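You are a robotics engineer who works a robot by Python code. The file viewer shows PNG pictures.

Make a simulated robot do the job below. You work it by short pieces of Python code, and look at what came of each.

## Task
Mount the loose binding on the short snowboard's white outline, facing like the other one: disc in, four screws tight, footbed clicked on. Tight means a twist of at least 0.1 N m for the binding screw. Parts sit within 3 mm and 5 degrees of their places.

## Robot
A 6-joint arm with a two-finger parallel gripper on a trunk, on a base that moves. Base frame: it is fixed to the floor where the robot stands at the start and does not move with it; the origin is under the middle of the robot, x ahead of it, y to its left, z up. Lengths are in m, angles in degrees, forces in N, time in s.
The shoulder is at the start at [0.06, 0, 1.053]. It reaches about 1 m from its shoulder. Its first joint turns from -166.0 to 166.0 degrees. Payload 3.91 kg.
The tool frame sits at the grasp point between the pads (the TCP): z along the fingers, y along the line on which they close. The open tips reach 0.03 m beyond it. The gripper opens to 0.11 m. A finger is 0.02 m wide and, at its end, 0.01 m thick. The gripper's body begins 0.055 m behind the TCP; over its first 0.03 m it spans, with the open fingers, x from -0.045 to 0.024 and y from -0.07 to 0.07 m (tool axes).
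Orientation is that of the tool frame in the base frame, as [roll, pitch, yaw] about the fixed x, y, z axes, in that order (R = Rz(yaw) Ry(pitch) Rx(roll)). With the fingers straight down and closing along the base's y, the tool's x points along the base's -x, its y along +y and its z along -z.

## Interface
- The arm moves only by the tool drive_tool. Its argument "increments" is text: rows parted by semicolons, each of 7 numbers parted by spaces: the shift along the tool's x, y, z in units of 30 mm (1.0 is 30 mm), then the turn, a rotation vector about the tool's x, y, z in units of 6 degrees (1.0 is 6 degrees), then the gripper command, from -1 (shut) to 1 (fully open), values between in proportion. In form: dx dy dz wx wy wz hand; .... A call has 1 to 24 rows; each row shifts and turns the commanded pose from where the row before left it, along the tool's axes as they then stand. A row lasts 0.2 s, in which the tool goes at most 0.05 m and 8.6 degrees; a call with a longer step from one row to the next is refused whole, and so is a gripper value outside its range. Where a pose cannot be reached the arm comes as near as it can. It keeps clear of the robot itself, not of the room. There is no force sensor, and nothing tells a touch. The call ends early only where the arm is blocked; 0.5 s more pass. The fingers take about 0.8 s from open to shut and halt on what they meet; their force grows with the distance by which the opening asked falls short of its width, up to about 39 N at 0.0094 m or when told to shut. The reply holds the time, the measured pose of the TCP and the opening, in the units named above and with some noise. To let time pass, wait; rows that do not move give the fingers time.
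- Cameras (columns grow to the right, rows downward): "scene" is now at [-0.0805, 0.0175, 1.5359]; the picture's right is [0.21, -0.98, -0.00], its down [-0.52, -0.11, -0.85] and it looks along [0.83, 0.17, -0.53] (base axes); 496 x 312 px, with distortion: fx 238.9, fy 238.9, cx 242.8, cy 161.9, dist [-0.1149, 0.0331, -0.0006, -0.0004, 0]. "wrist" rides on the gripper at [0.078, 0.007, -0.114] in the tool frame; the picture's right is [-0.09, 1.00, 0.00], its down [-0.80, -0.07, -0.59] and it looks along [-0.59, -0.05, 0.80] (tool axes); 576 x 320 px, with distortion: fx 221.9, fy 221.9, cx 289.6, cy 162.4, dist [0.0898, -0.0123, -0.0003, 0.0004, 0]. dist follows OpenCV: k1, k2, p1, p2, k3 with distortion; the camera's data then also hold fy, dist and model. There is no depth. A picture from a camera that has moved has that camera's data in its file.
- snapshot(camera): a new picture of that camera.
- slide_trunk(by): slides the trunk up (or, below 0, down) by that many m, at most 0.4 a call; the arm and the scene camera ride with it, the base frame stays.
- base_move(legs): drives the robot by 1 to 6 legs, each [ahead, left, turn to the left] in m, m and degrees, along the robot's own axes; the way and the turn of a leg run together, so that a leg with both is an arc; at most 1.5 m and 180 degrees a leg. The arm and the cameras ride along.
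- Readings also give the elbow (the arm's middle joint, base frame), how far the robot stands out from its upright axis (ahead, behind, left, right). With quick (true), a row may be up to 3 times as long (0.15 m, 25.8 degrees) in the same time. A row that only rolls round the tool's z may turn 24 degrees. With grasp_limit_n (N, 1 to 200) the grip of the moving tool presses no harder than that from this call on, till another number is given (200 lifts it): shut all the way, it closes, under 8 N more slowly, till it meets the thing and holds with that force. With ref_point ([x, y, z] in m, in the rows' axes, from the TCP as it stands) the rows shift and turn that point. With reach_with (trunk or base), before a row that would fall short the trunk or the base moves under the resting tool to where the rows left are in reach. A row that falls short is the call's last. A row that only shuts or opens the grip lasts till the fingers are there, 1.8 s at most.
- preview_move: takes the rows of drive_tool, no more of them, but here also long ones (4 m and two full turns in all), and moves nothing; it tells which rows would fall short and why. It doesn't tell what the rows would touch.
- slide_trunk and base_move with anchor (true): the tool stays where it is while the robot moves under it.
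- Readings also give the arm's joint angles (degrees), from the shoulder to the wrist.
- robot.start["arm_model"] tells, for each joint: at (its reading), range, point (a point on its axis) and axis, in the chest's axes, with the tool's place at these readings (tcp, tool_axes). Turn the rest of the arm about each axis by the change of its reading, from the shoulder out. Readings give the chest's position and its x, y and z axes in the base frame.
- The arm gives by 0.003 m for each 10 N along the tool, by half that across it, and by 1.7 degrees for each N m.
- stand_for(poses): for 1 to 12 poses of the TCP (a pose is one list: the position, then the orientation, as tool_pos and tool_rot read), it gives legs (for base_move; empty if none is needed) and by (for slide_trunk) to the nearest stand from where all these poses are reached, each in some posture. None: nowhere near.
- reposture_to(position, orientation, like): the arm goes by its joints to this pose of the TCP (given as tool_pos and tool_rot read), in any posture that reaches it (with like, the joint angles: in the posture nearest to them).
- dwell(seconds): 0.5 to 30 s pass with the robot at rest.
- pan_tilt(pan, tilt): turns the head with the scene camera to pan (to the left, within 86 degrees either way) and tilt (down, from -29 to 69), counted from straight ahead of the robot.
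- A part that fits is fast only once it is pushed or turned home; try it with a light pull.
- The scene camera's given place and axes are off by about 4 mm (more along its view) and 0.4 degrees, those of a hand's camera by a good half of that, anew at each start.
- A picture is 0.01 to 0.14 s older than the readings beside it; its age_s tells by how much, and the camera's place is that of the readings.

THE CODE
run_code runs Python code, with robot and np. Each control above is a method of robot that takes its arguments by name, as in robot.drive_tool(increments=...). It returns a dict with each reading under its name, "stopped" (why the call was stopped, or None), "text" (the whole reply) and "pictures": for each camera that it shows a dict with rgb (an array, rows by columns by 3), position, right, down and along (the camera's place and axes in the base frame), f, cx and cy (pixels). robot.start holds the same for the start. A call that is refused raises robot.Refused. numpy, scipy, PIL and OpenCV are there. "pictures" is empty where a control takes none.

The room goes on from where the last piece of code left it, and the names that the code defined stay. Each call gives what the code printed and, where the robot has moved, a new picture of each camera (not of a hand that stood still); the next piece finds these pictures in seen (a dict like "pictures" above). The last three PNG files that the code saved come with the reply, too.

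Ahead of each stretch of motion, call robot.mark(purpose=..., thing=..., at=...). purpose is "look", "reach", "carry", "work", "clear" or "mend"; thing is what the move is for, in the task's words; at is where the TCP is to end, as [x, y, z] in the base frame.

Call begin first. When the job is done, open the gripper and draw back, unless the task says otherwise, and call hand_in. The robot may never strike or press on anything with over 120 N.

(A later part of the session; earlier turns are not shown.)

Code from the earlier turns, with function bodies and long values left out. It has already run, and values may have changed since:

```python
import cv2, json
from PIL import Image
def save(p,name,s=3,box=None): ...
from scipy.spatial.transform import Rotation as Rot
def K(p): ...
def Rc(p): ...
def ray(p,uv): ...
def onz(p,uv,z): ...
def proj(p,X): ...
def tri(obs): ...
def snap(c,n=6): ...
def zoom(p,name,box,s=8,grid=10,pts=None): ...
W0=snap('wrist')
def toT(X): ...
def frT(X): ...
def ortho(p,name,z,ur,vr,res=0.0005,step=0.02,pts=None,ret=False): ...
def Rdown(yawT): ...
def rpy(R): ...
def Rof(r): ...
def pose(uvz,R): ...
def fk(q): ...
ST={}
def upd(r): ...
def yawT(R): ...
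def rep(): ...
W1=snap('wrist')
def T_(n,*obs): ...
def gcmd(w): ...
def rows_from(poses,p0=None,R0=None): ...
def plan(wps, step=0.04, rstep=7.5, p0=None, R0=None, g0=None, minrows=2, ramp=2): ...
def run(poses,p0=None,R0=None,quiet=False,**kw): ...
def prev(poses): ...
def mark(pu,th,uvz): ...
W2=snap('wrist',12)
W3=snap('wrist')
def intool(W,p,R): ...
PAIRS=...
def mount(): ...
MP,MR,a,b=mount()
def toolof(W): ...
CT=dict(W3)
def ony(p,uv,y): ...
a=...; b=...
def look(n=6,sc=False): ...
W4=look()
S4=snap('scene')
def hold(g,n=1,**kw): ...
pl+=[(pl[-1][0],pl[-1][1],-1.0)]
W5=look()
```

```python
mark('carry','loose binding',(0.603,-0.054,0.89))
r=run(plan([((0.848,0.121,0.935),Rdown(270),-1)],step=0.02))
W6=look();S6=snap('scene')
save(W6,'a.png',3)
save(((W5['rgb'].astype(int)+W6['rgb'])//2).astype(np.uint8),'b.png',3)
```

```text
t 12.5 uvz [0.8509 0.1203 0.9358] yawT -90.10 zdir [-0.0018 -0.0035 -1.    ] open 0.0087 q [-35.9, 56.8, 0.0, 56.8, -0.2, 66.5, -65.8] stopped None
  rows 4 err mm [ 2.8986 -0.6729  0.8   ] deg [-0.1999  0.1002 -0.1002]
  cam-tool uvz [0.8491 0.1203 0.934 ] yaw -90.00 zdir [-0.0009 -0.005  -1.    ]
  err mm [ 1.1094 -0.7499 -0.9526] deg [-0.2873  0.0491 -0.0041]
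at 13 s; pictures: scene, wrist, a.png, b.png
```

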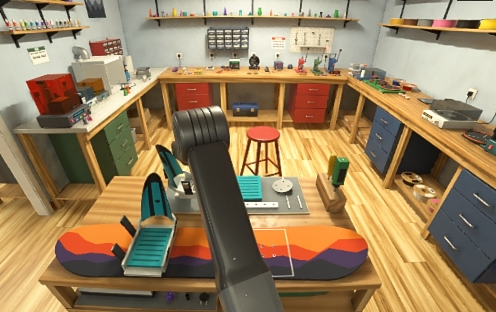

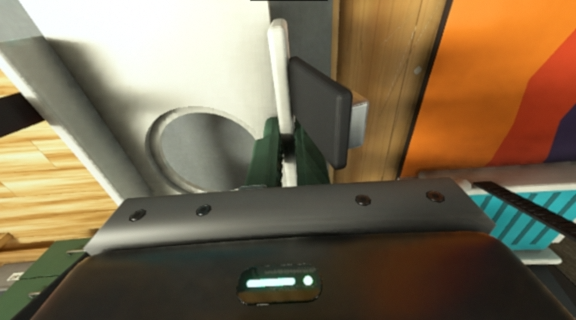

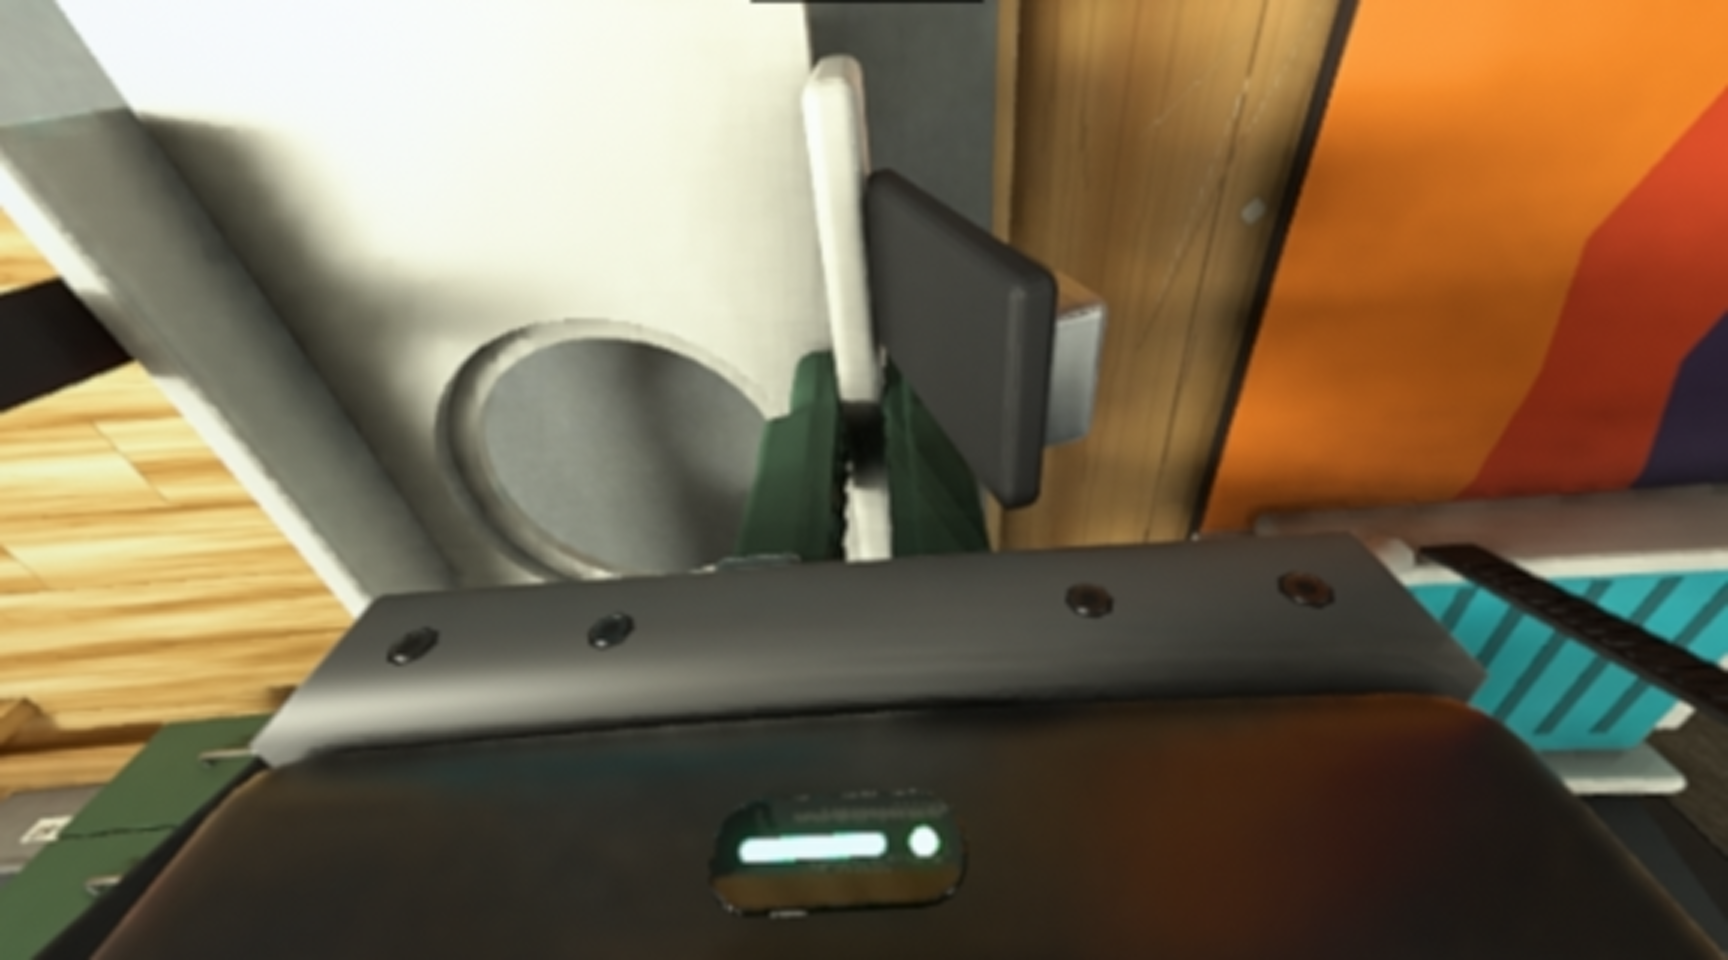

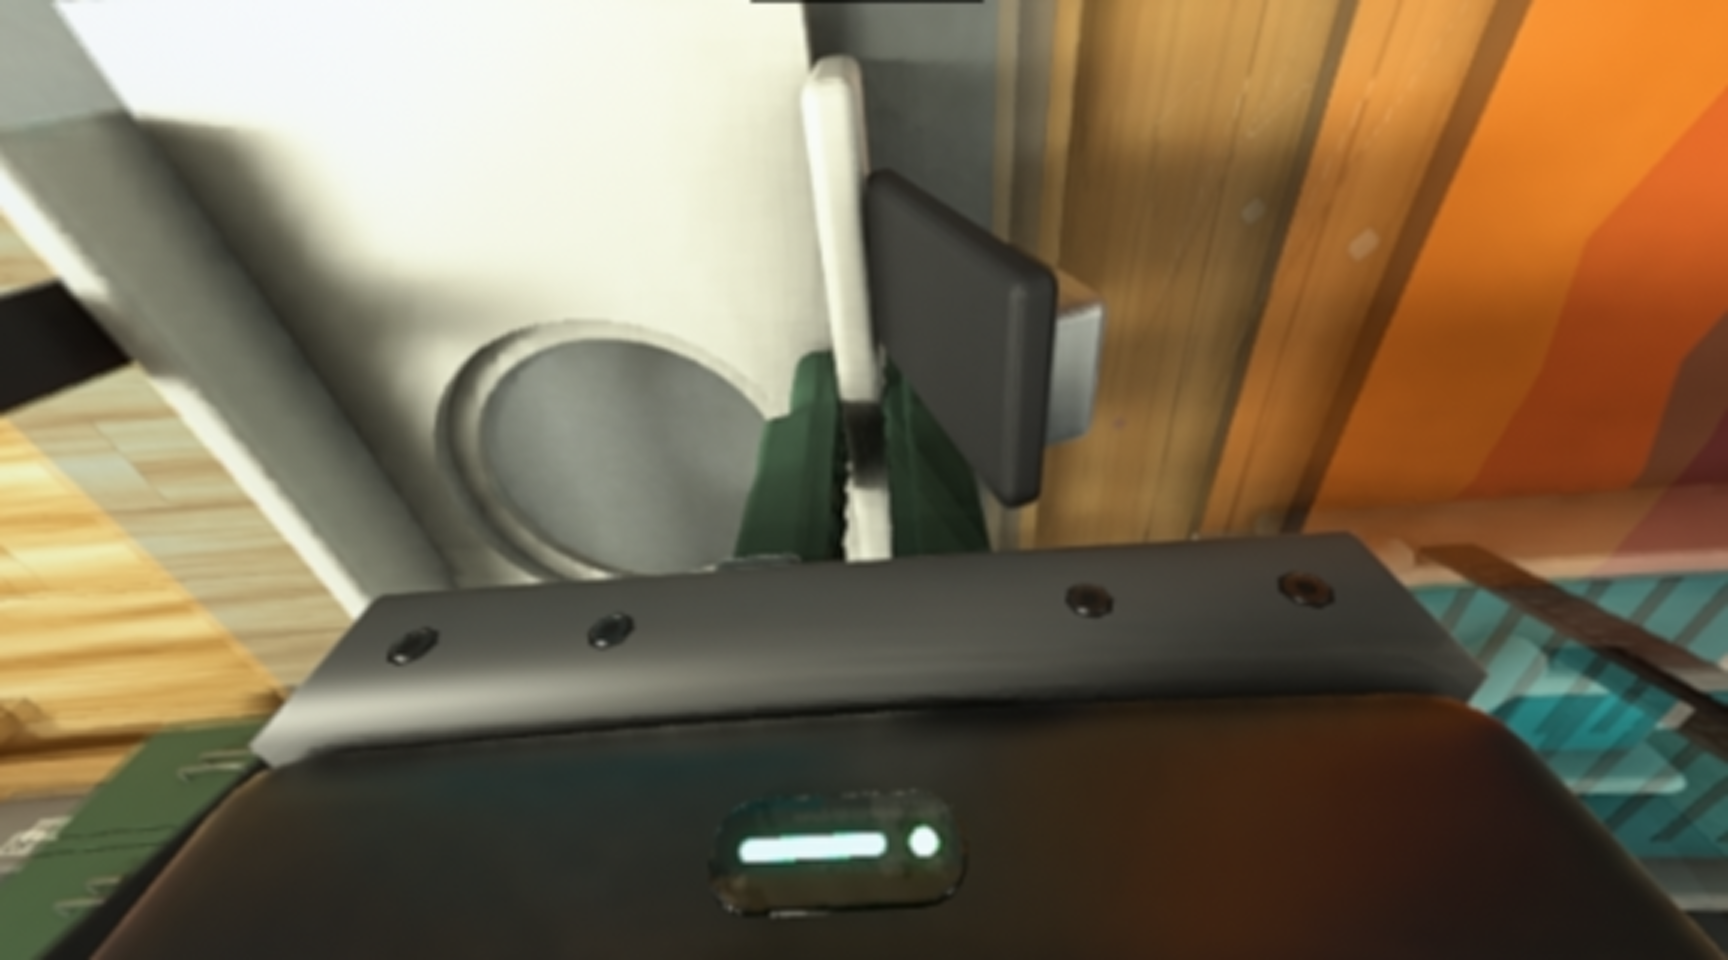

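```python
pl=plan([((0.72,0.025,0.94),Rdown(222),-1),((0.6025,-0.0525,0.908),Rdown(180),-1)],step=0.035,rstep=7,ramp=3)
prev(pl);r=run(pl)
W7=look();S7=snap('scene')
save(W7,'a.png',3)
ortho(W7,'o1.png',0.848,(0.5,0.74),(-0.24,0.04),0.00025,0.02);
```

```text
every row is in reach
t 16.1 uvz [ 0.6024 -0.0508  0.9053] yawT -179.90 zdir [ 0.0017  0.0157 -0.9999] open 0.0087 q [-26.4, 34.1, 0.0, 111.5, 1.4, 34.0, 13.4] stopped None
  rows 15 err mm [-0.1302  1.697  -2.7   ] deg [ 0.9001 -0.0992  0.1008]
  cam-tool uvz [ 0.5997 -0.0509  0.9066] yaw -179.93 zdir [ 0.0023  0.0154 -0.9999]
  err mm [-2.7975  1.5655 -1.3796] deg [ 0.8812 -0.1306  0.0661]
at 16 s; pictures: scene, wrist, a.png, o1.png
```

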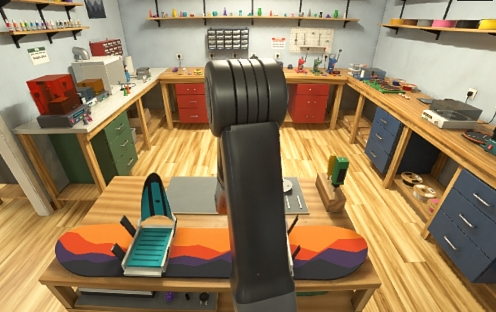

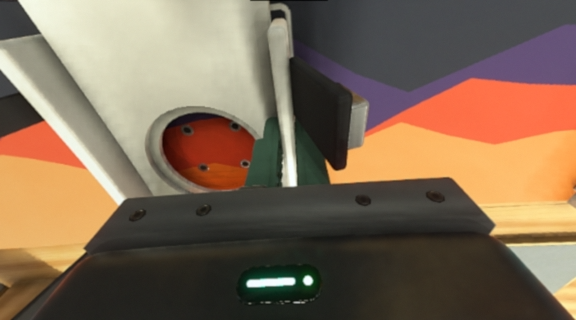

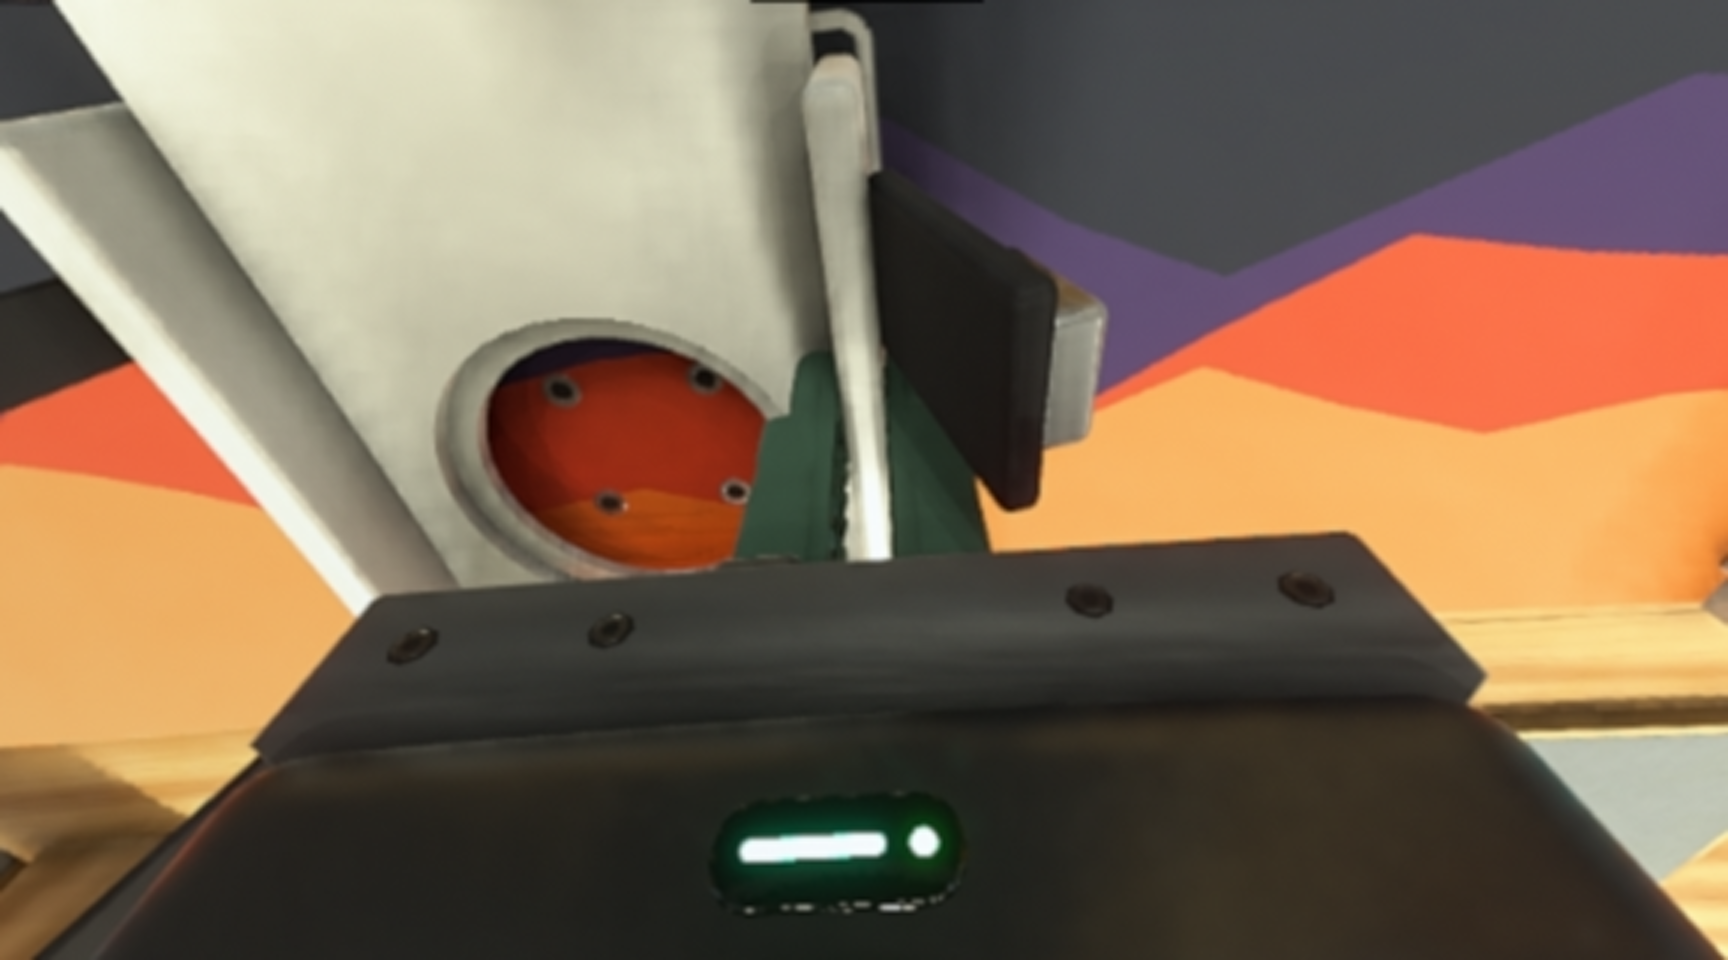

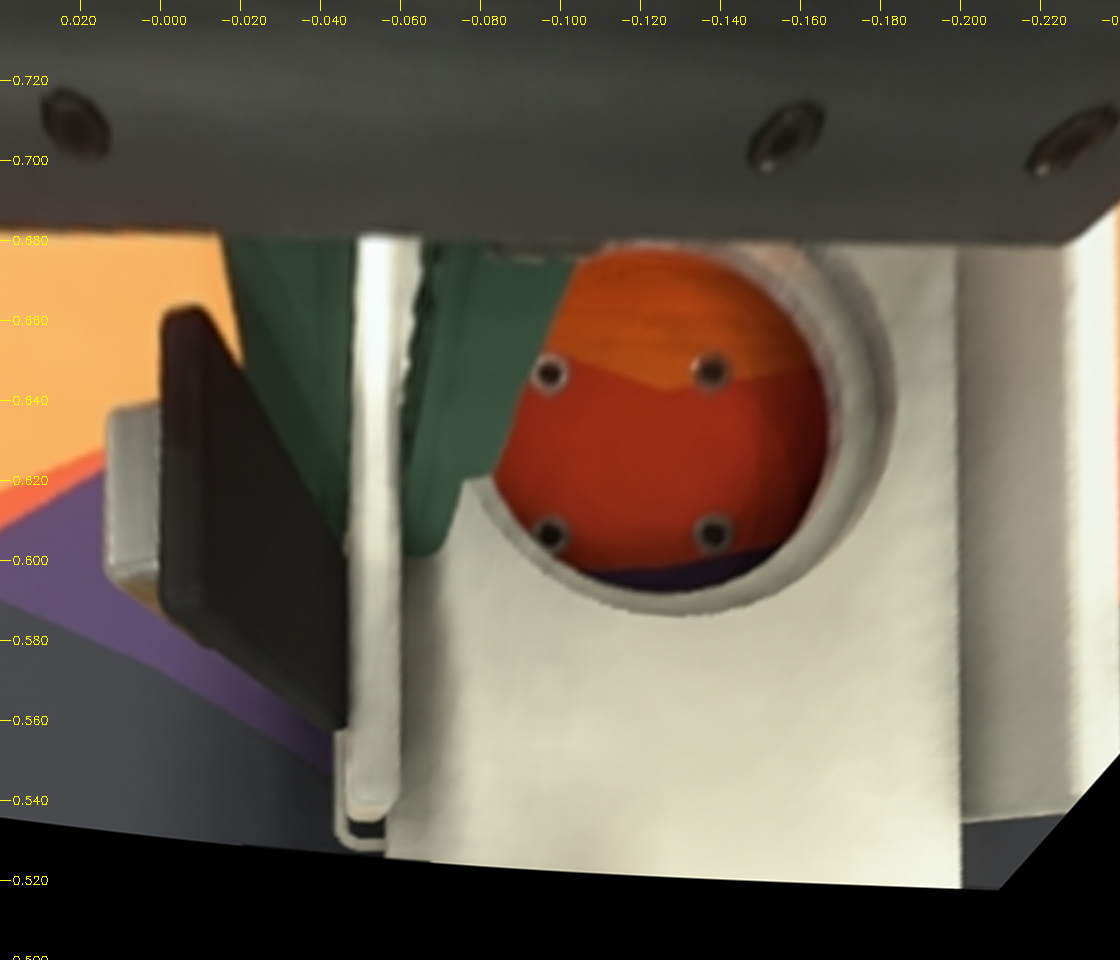

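```python
from scipy.optimize import least_squares
from scipy.ndimage import map_coordinates, gaussian_filter1d
def chan(p,w=(.3,.5,.2)): return p['rgb'].astype(float)@np.array(w)
def edges(img,uv,nrm,rng=3,sign=0,minG=3):
    t=np.arange(-rng-1,rng+1.01,.1);out=[];gs=[]
    for q,n in zip(uv,nrm):
        tt=np.array([-n[1],n[0]]);pr=0
        for o in (-.6,0,.6):
            xy=q+o*tt+t[:,None]*n;pr=pr+map_coordinates(img,[xy[:,1],xy[:,0]],order=3,prefilter=False,mode='nearest')/3
        g=np.gradient(gaussian_filter1d(pr,2),.1);g=np.abs(g) if sign==0 else g*sign
        g[np.abs(t)>rng]=0;i=np.argmax(g)
        ok=g[i]>minG and abs(t[i])<rng-.05
        out.append(q+t[i]*n if ok else [np.nan,np.nan]);gs.append(g[i])
    return np.array(out),np.array(gs)
def circ(c,r,ang,n=(0,0,1)):
    n=np.array(n,float);n/=np.linalg.norm(n);a=np.cross([0,1,0],n);a/=np.linalg.norm(a);b=np.cross(n,a)
    an=np.radians(ang);return np.array(c)+r*(np.cos(an)[:,None]*a+np.sin(an)[:,None]*b)
def circ_edges(p,c,r,ang,rng=3,sign=0,w=(.3,.5,.2),minG=3,n=(0,0,1)):
    ang=np.array(ang,float);uv=proj(p,frT(circ(c,r,ang,n)));t=proj(p,frT(circ(c,r,ang+.5,n)))-uv;t/=np.linalg.norm(t,axis=1,keepdims=True)
    nr=np.c_[t[:,1],-t[:,0]];o=proj(p,frT(circ(c,r*1.01,ang,n)))-uv;nr*=np.sign((nr*o).sum(1))[:,None]
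    e,g=edges(chan(p,w),uv,nr,rng,sign,minG);return e[~np.isnan(e[:,0])]
def blob(p,uv,r=3,w=(.3,.5,.2),dark=True,it=4):
    img=chan(p,w);img=-img if dark else img;c=np.array(uv,float)
    g=np.arange(-r,r+.01,.25);xx,yy=np.meshgrid(g,g);m=xx**2+yy**2<=r*r
    for i in range(it):
        v=map_coordinates(img,[c[1]+yy[m],c[0]+xx[m]],order=1);th=(v.max()+np.percentile(v,25))/2;wv=np.clip(v-th,0,None)
        c=c+np.array([(wv*xx[m]).sum(),(wv*yy[m]).sum()])/wv.sum()
    return c
E={}
E[3]=circ_edges(W3,(0.9165,0.1455,0.852),0.04,np.r_[-175:-150:5,-150:20:5,140:180:5],3,1)
E[4]=circ_edges(W4,(0.9165,0.1455,0.852),0.04,np.r_[-175:60:5],3,1)
E[5]=circ_edges(W5,(0.9165,0.1455,0.852),0.04,np.r_[-130:70:5],4,1)
zoom(W3,'a.png',(195,60,285,145),10,10,E[3]);zoom(W5,'b.png',(135,95,275,200),10,10,E[5])
I7=[blob(W7,q,4) for q in [(235,126),(245,164),(187.5,130),(203,167.5)]]
zoom(W7,'c.png',(135,95,275,200),10,10,I7);print(toT(onz(W7,I7,0.848)))
I1=[blob(W1,q,2.5) for q in [(504.5,30),(497.2,57.5),(473,40.5),(468,66.3)]];print(toT(onz(W1,I1,0.848)))
```

```text
[[ 0.6061 -0.0975  0.848 ]
 [ 0.6466 -0.0974  0.848 ]
 [ 0.6064 -0.1385  0.848 ]
 [ 0.6471 -0.1381  0.848 ]]
[[ 0.6056 -0.0982  0.848 ]
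 [ 0.6457 -0.0981  0.848 ]
 [ 0.6061 -0.1382  0.848 ]
 [ 0.6458 -0.1383  0.848 ]]
at 16 s; pictures: a.png, b.png, c.png
```

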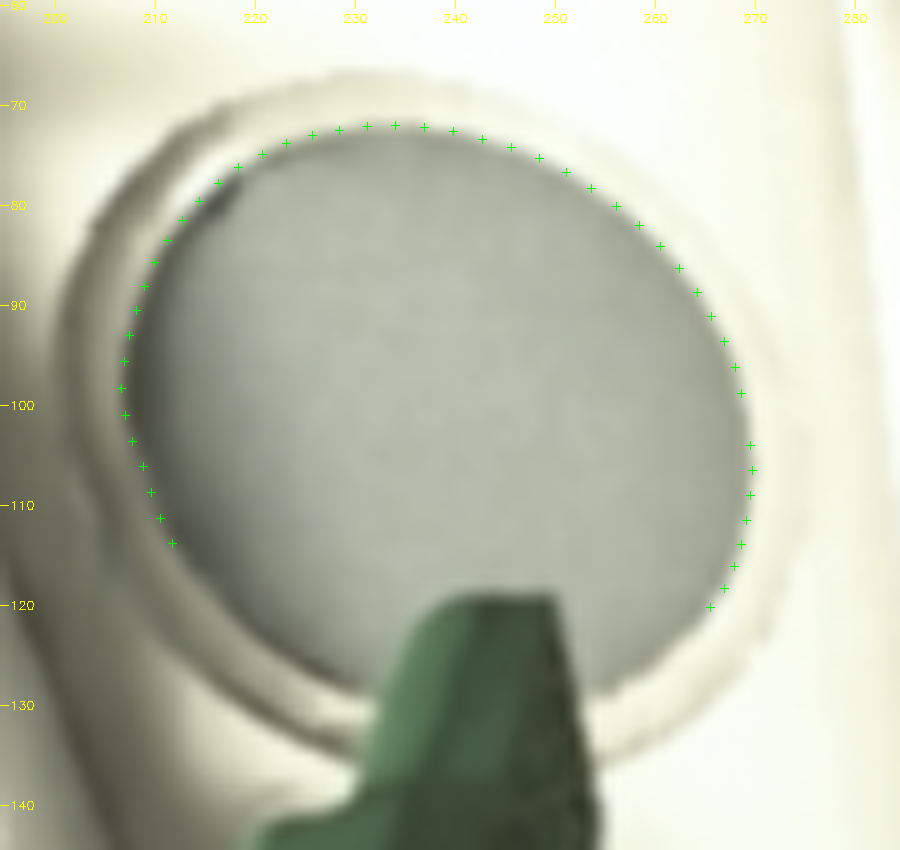

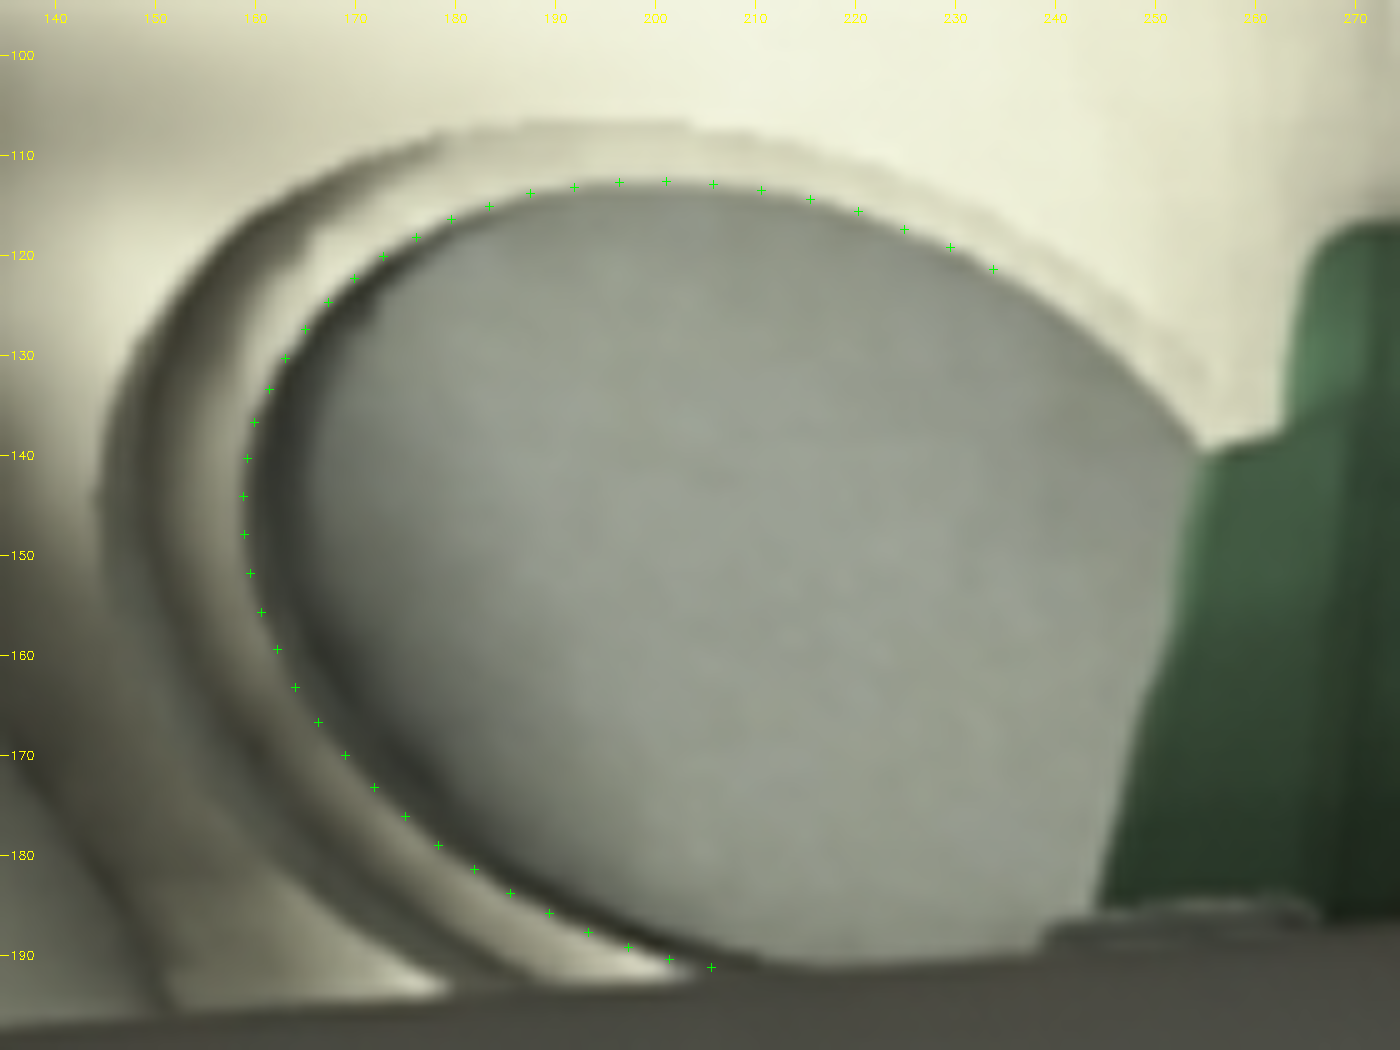

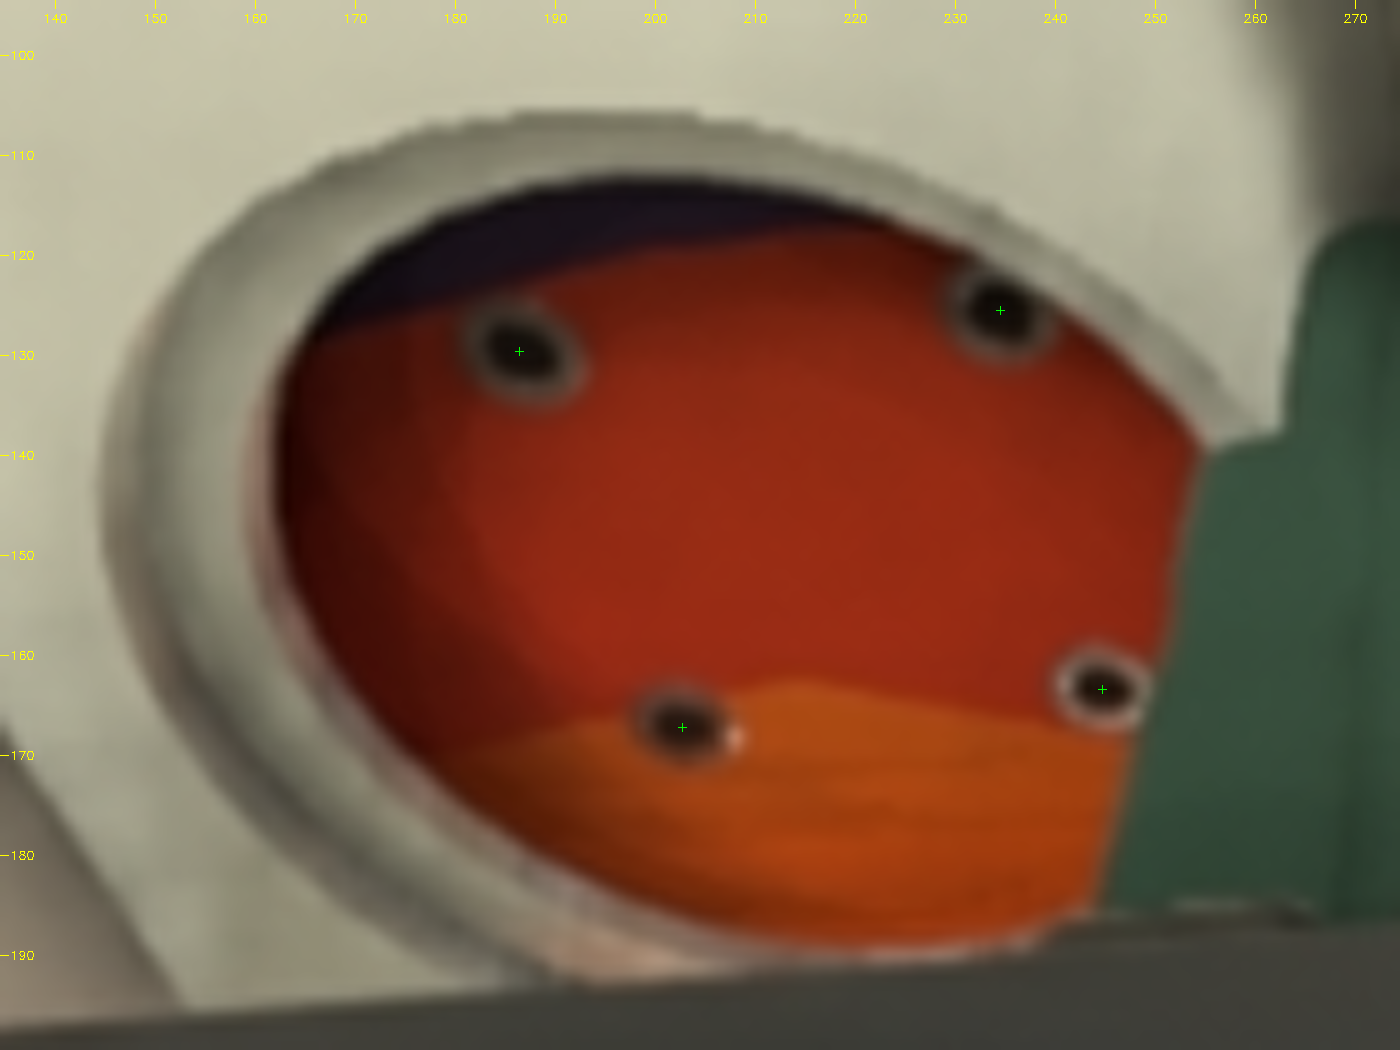

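```python
ims=[ortho(W,None,0.849,(0.5,0.82),(-0.32,0.26),0.00075,0.05) for W in (W0,W1,W2,W3,W4,W7)]
for im,n in zip(ims,'012347'): cv2.putText(im,n,(700,60),0,1.5,(0,255,0),2)
Image.fromarray(np.vstack([np.hstack(ims[i:i+2]) for i in (0,2,4)])).save('a.png')
```

```text
at 16 s; pictures: a.png
```

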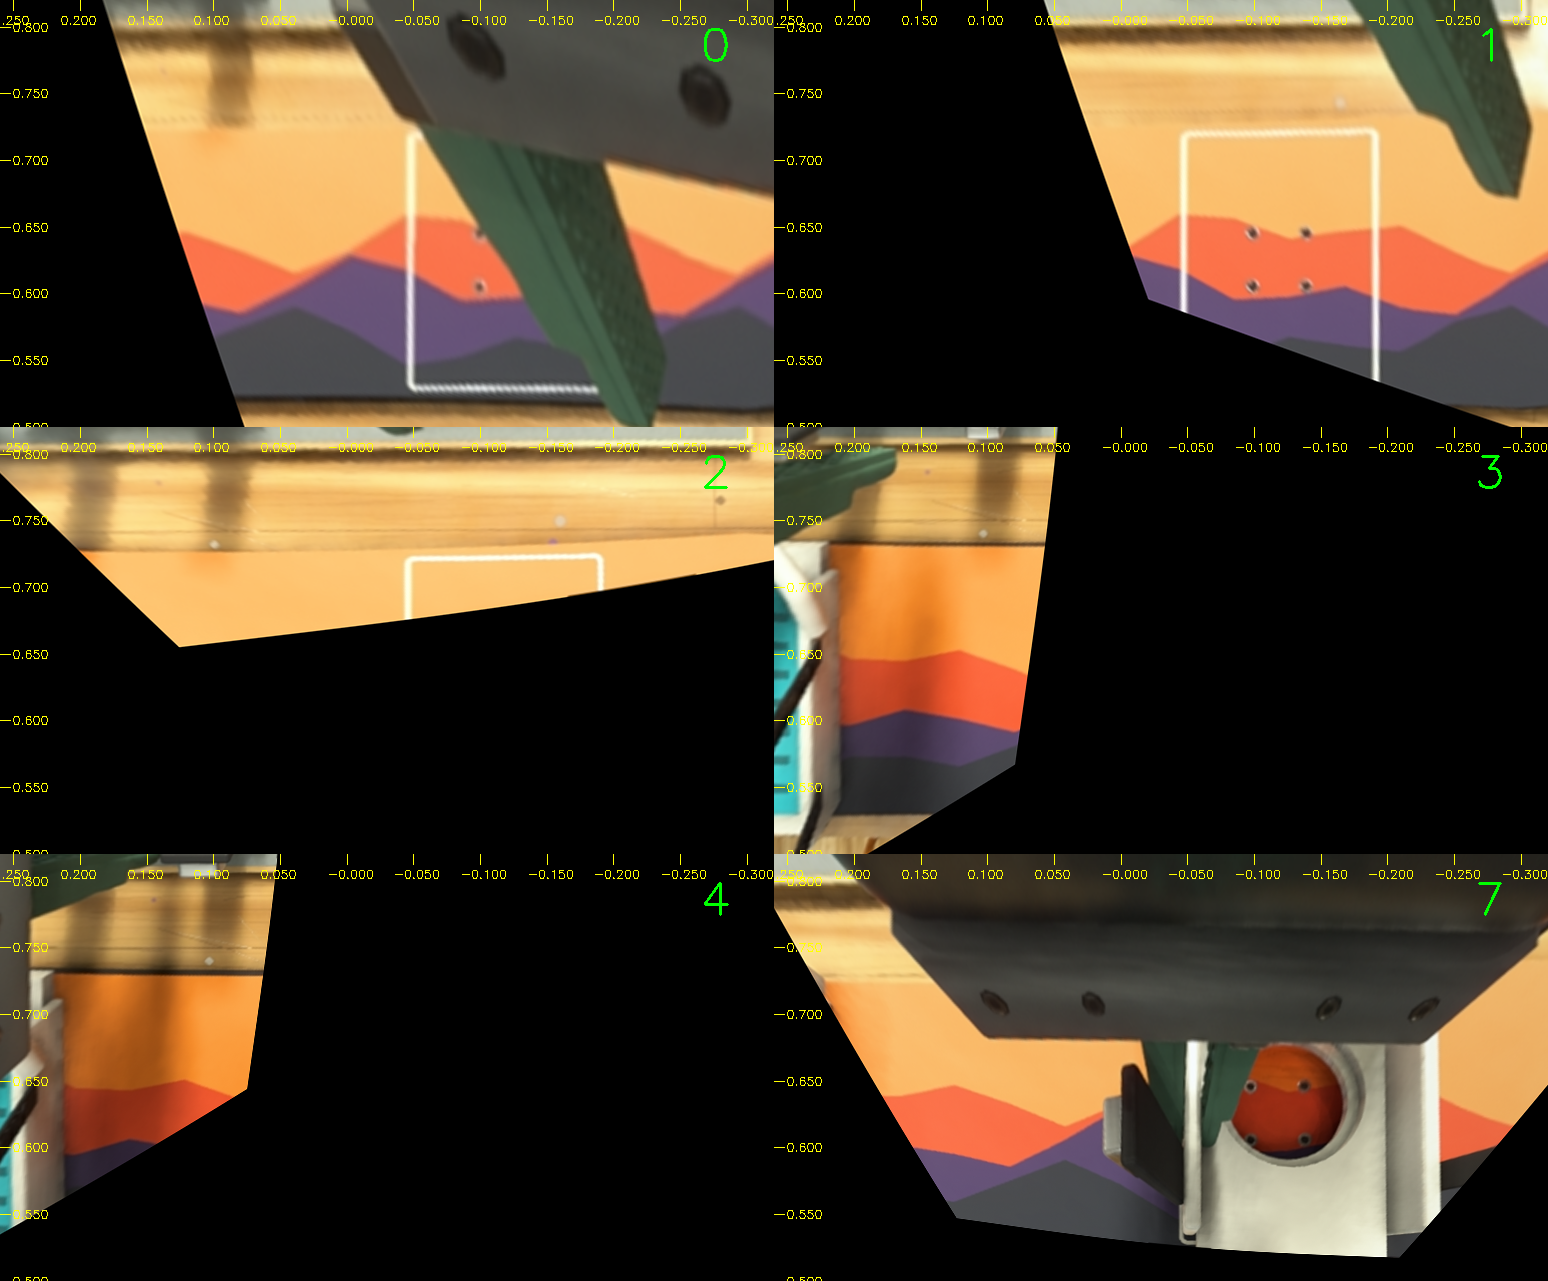

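```python
def line_edges(p,A,B,z,lo=.004,hi=.024,rng=4,w=None):
    A=np.r_[A,z];B=np.r_[B,z];d=(B-A)/np.linalg.norm(B-A)
    X=A+np.linspace(lo,hi,14)[:,None]*d
    uv=proj(p,frT(X));t=proj(p,frT(X+d*.001))-uv;t/=np.linalg.norm(t,axis=1,keepdims=True);nr=np.c_[t[:,1],-t[:,0]]
    H,Wd=p['rgb'].shape[:2];m=(uv[:,0]>5)&(uv[:,0]<Wd-6)&(uv[:,1]>5)&(uv[:,1]<H-6)
    if m.sum()<6: return None
    e,g=edges(chan(p,w or (.3,.6,.1)),uv[m],nr[m],rng,0,2);e=e[~np.isnan(e[:,0])]
    if len(e)<6: return None
    P=toT(onz(p,e,z))[:,:2];c=P.mean(0);u,s,vt=np.linalg.svd(P-c);return c,vt[0],s[1]/np.sqrt(len(P))
def vertex(p,V_,A,B,z=.849,w=None):
    V_=np.array(V_,float);A=np.array(A)-V_;B=np.array(B)-V_
    for it in range(2):
        a=line_edges(p,V_,V_+A,z,w=w,rng=6 if it==0 else 3);b=line_edges(p,V_,V_+B,z,w=w,rng=6 if it==0 else 3)
        if a is None or b is None: return None
        s=np.linalg.solve(np.c_[a[1],-b[1]],b[0]-a[0]);V_=a[0]+s[0]*a[1]
    return proj(p,frT(np.r_[V_,z]))[0],V_,max(a[2],b[2])
VW={0:W0,1:W1,2:W2,3:W3,4:W4,5:W5,6:W6,7:W7}
VT={'R1':((0.649,0.123),(0.641,0.165),(0.631,0.081),[3,4,6,7],None),
'R2':((0.615,0.040),(0.631,0.081),(0.637,-0.002),[0,7],None),
'P1':((0.586,0.081),(0.594,0.123),(0.607,0.040),[0,7],(1,0,0)),
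'P0':((0.606,0.163),(0.594,0.205),(0.598,0.123),[3],(1,0,0)),
'G1':((0.590,0.040),(0.575,0.081),(0.573,-0.002),[0,7],(.4,0,.6)),
'R5':((0.615,-0.292),(0.63,-0.25),(0.64,-0.333),[0,1],None),
'G5':((0.590,-0.292),(0.578,-0.25),(0.568,-0.333),[0,1],(.4,0,.6))}
OBS=[]
for k,(V_,A,B,vs,w) in VT.items():
    for i in vs:
        r=vertex(VW[i],V_,A,B,w=w)
        if r is not None: print(k,i,r[0],r[1],'%.5f'%r[2]);OBS.append((k,i,r[0]))
for k,q in zip(['I0','I1','I2','I3'],I7): OBS.append((k,7,q))
for k,q in zip(['I0','I1','I2','I3'],I1): OBS.append((k,1,q))
OBS.append(('I0',0,blob(W0,(439.5,137.5),2)))
for i,q,rr in [(2,(502.5,66.5),3.5),(3,(382,53.5),4.5),(4,(418,63),6),(5,(454.5,81.5),8),(6,(417.5,70),6)]:
    b=blob(VW[i],q,rr,(0,0,1),False);OBS.append(('K1',i,b));print(i,b,toT(onz(VW[i],b,.838)))
for i,q,rr in [(1,(443.5,122),4),(2,(320.5,52),5)]:
    b=blob(VW[i],q,rr,(0,0,1),False);OBS.append(('K2',i,b));print(i,b,toT(onz(VW[i],b,.838)))
for i,q,rr in [(3,(339,94.3),3),(4,(357.3,113.7),3),(5,(373,141),4)]:
    b=blob(VW[i],q,rr,(0,-1,1),False);OBS.append(('K3',i,b));print(i,b,toT(onz(VW[i],b,.838)))
def corner(p,V_,d1,d2,z=.849):
    # centre lines of the white outline
    V_=np.array(V_,float);res=[]
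    for d in (d1,d2):
        d=np.array(d,float);n=np.array([-d[1],d[0]]);pts=[]
        for s in np.linspace(.008,.035,10):
            t=np.linspace(-.008,.008,81);X=np.c_[V_+s*d+t[:,None]*n,np.full(81,z)];uv=proj(p,frT(X))
            v=map_coordinates(chan(p,(0,0,1)),[uv[:,1],uv[:,0]],order=1);wv=np.clip(v-(v.max()+v.min())/2,0,None);pts.append((t*wv).sum()/wv.sum())
        res.append(np.mean(pts)*n)
    V_=V_+res[0]+res[1];return proj(p,frT(np.r_[V_,z]))[0],V_
for k,V_,d1,d2,vs in [('C1',(0.7205,-0.046),(-1,0),(0,-1),[1,2]),('C2',(0.7225,-0.19),(-1,0),(0,1),[1])]:
    for i in vs:
        r=corner(VW[i],V_,d1,d2);print(k,i,r);OBS.append((k,i,r[0]))
```

```text
R1 3 [459.0156  60.2602] [0.653  0.1217] 0.00009
R1 4 [524.9695  71.3471] [0.6511 0.122 ] 0.00008
R1 6 [528.3134  79.4442] [0.6525 0.1225] 0.00007
R1 7 [494.6091 144.134 ] [0.6471 0.1252] 0.00011
R2 0 [526.0429 116.1924] [0.6024 0.0421] 0.00079
R2 7 [389.8883 118.37  ] [0.6119 0.0327] 0.00096
P1 0 [555.2278 101.7121] [0.5855 0.0791] 0.00011
P1 7 [470.7798  77.4681] [0.5857 0.0833] 0.00008
P0 3 [486.2019  91.1392] [0.6084 0.1622] 0.00005
G1 0 [532.5006 113.2815] [0.5991 0.0508] 0.00186
G1 7 [408.2487  91.6207] [0.5909 0.0421] 0.00007
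R5 0 [343.5718 162.6942] [ 0.6128 -0.2965] 0.00047
R5 1 [368.2731  78.098 ] [ 0.6124 -0.296 ] 0.00119
G5 0 [348.7329 157.7302] [ 0.6021 -0.2832] 0.00329
2 [502.2293  66.1901] [0.7335 0.1094 0.838 ]
3 [381.5575  53.0471] [0.7366 0.1058 0.838 ]
4 [417.0832  62.4714] [0.7348 0.1065 0.838 ]
5 [453.6331  80.9783] [0.7348 0.1075 0.838 ]
6 [416.1323  70.328 ] [0.7365 0.1073 0.838 ]
1 [443.6157 121.883 ] [ 0.751  -0.1582  0.838 ]
2 [320.1054  51.6794] [ 0.7516 -0.1581  0.838 ]
3 [338.6119  93.9464] [0.7844 0.1493 0.838 ]
4 [357.0961 113.2512] [0.7827 0.1501 0.838 ]
5 [372.5918 140.6299] [0.7828 0.1514 0.838 ]
C1 1 (array([522.1349,  91.1878]), array([ 0.7201, -0.0469]))
C1 2 (array([406.5835,  42.5644]), array([ 0.7217, -0.0455]))
C2 1 (array([429.3375, 115.9057]), array([ 0.7216, -0.1908]))
at 16 s; pictures: none, as the robot has not moved
```

```python
OBS=[o for o in OBS if not (o[0] in('R2','R5','G5') or (o[0]=='G1' and o[1]==0))]
def fitcirc(P):
    P=P[:,:2];s=least_squares(lambda x:np.linalg.norm(P-x[:2],axis=1)-x[2],[*P.mean(0),.04],loss='soft_l1',f_scale=.0003);return s.x,np.std(s.fun)
for z in (0.848,0.850,0.852,0.854):
    print(z,[fitcirc(toT(onz(VW[i],E[i],z)))[0] for i in (3,4,5)])
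# W7: visible edge = ledge top on the camera side, lower edge on the far side
E7a=circ_edges(W7,(0.624,-0.117,0.869),0.04,np.r_[130:250:4],5,1);E7b=circ_edges(W7,(0.624,-0.117,0.866),0.04,np.r_[-80:10:4],5,1)
E7o=circ_edges(W7,(0.624,-0.117,0.873),0.047,np.r_[150:290:4],4,1,minG=1.5)
zoom(W7,'c.png',(135,95,275,200),10,10,np.r_[E7a,E7b,E7o])
E5o=circ_edges(W5,(0.9165,0.1465,0.856),0.047,np.r_[-120:20:4],4,1,minG=1.5)
for z in (0.854,0.856,0.858): print(z,fitcirc(toT(onz(W5,E5o,z))))
for z in (0.871,0.873,0.875): print(z,fitcirc(toT(onz(W7,E7o,z))))
for z in (0.867,0.869,0.871): print(z,fitcirc(toT(onz(W7,np.r_[E7a],z))),fitcirc(np.r_[toT(onz(W7,E7a,z)),toT(onz(W7,E7b,z-.003))]))
for z in (0.849,0.850,0.851): P=toT(onz(W7,I7,z));print(z,P.mean(0),P[1]+P[3]-P[0]-P[2],P[0]+P[1]-P[2]-P[3])
```

```text
0.848 [array([0.9178, 0.148 , 0.0407]), array([0.9173, 0.1494, 0.0413]), array([0.9197, 0.1514, 0.0415])]
0.85 [array([0.9173, 0.1472, 0.0404]), array([0.9166, 0.1484, 0.0409]), array([0.9188, 0.1501, 0.0409])]
0.852 [array([0.9167, 0.1465, 0.0401]), array([0.9159, 0.1474, 0.0405]), array([0.9178, 0.1487, 0.0404])]
0.854 [array([0.9162, 0.1457, 0.0398]), array([0.9152, 0.1464, 0.0401]), array([0.9169, 0.1474, 0.0399])]
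0.854 (array([0.92  , 0.1484, 0.046 ]), np.float64(0.0006804754460196621))
0.856 (array([0.919 , 0.1471, 0.0454]), np.float64(0.000671301409405036))
0.858 (array([0.918 , 0.1457, 0.0447]), np.float64(0.0006621280816526151))
0.871 (array([ 0.6247, -0.1185,  0.0471]), np.float64(0.0008487777092124923))
0.873 (array([ 0.6233, -0.1175,  0.0465]), np.float64(0.0008364561733002256))
0.875 (array([ 0.6219, -0.1165,  0.0458]), np.float64(0.0008241364646158564))
0.867 (array([ 0.622 , -0.1165,  0.0382]), np.float64(0.00029219482732851707)) (array([ 0.6235, -0.1163,  0.0394]), np.float64(0.0003055466801621198))
0.869 (array([ 0.6207, -0.1156,  0.0377]), np.float64(0.0002883286280950326)) (array([ 0.6222, -0.1154,  0.039 ]), np.float64(0.0003034908208663633))
0.871 (array([ 0.6194, -0.1147,  0.0372]), np.float64(0.00028446463128516613)) (array([ 0.6209, -0.1145,  0.0385]), np.float64(0.0003015090235574028))
0.849 [ 0.6259 -0.1174  0.849 ] [0.0807 0.0005 0.    ] [-0.0009  0.0812  0.    ]
0.85 [ 0.6253 -0.117   0.85  ] [0.0803 0.0005 0.    ] [-0.0009  0.0807  0.    ]
0.851 [ 0.6247 -0.1166  0.851 ] [0.0798 0.0005 0.    ] [-0.0009  0.0803  0.    ]
at 16 s; pictures: c.png
```

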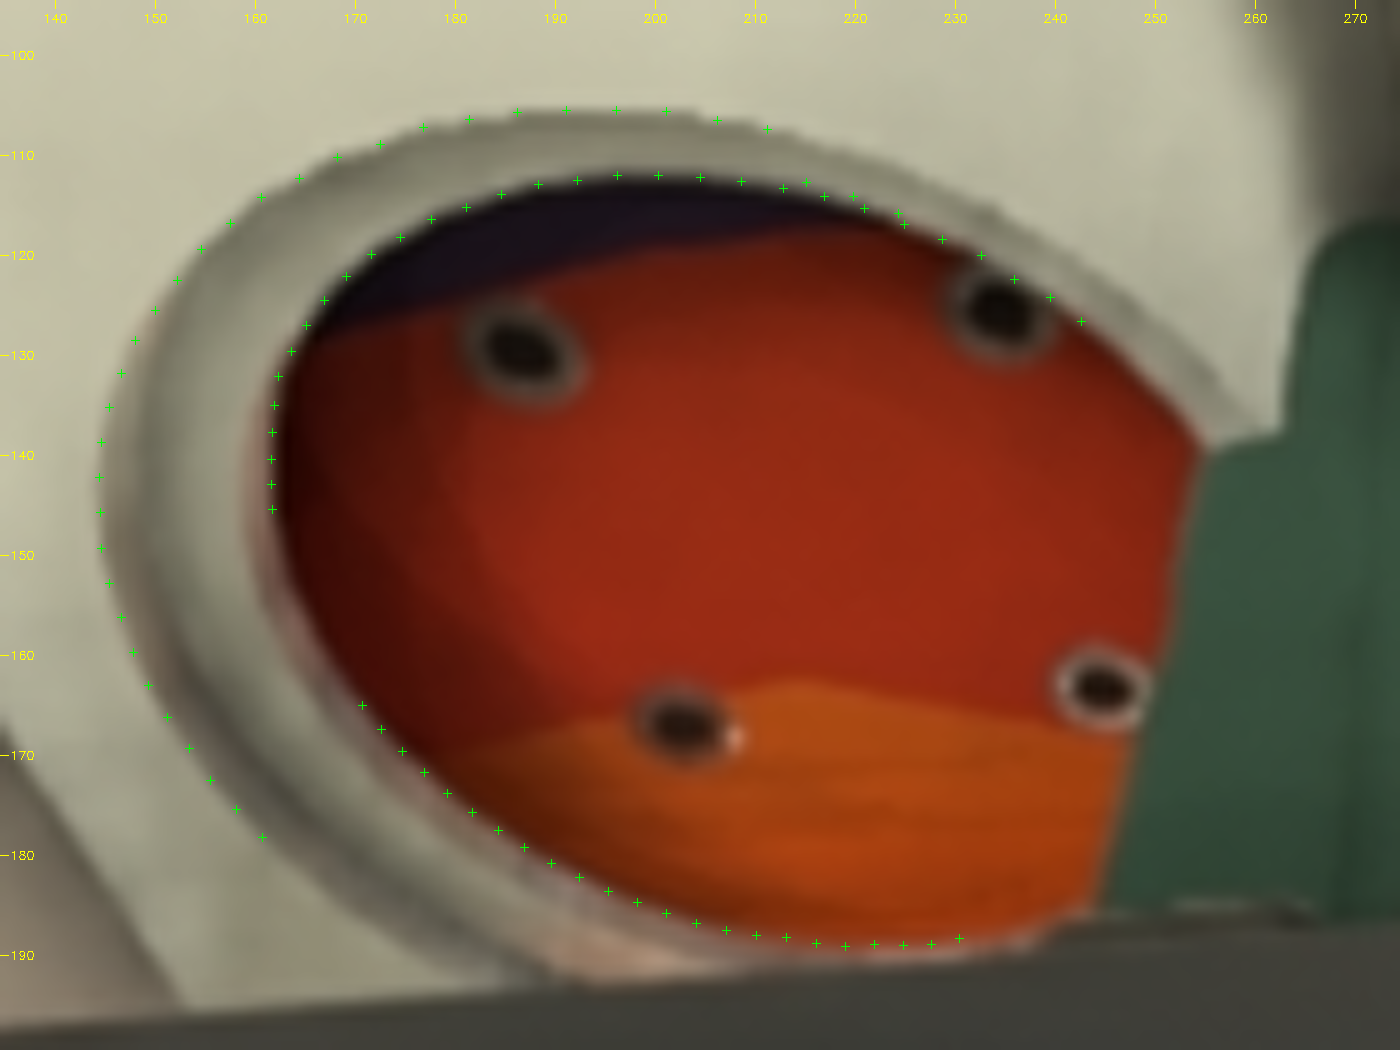

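```python
HB=np.array([-0.0232,-0.0652,0.036])
Rg=Rdown(180.3)
tgt=np.array([0.625,-0.1168,0.8940-0.036])-toT(Rg@HB);print(tgt)
r=run(plan([(tgt,Rg,-1)],step=0.008))
W8=look()
I8=[blob(W8,proj(W8,frT((u,v,0.8505)))[0],4) for u,v in [(0.605,-0.097),(0.645,-0.097),(0.605,-0.137),(0.645,-0.137)]]
zoom(W8,'c.png',(135,95,275,200),10,10,I8);save(W8,'a.png',3)
for z in (0.849,0.850,0.851): P=toT(onz(W8,I8,z));print(z,P.mean(0),P[1]+P[3]-P[0]-P[2],P[0]+P[1]-P[2]-P[3])
print('hole',toT(ST['p']+ST['R']@HB))
```

```text
[ 0.6015 -0.0517  0.894 ]
t 17.8 uvz [ 0.6035 -0.0536  0.8935] yawT -180.00 zdir [ 0.0017 -0.0052 -1.    ] open 0.0087 q [-26.7, 36.1, 0.0, 111.7, -0.5, 32.1, 15.3] stopped None
  rows 3 err mm [ 2.0588 -1.8774 -0.5   ] deg [-0.2997 -0.1008 -0.3003]
  cam-tool uvz [ 0.6029 -0.0544  0.894 ] yaw -179.93 zdir [ 0.0033 -0.0067 -1.    ]
  err mm [ 1.4338 -2.6827  0.0471] deg [-0.3832 -0.1919 -0.2343]
0.849 [ 0.6273 -0.1192  0.849 ] [0.0797 0.0004 0.    ] [-0.0004  0.0807  0.    ]
0.85 [ 0.6267 -0.1188  0.85  ] [0.0792 0.0004 0.    ] [-0.0004  0.0802  0.    ]
0.851 [ 0.626  -0.1183  0.851 ] [0.0787 0.0003 0.    ] [-0.0004  0.0797  0.    ]
hole [ 0.6263 -0.1198  0.8586]
at 18 s; pictures: scene, wrist, c.png, a.png
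```

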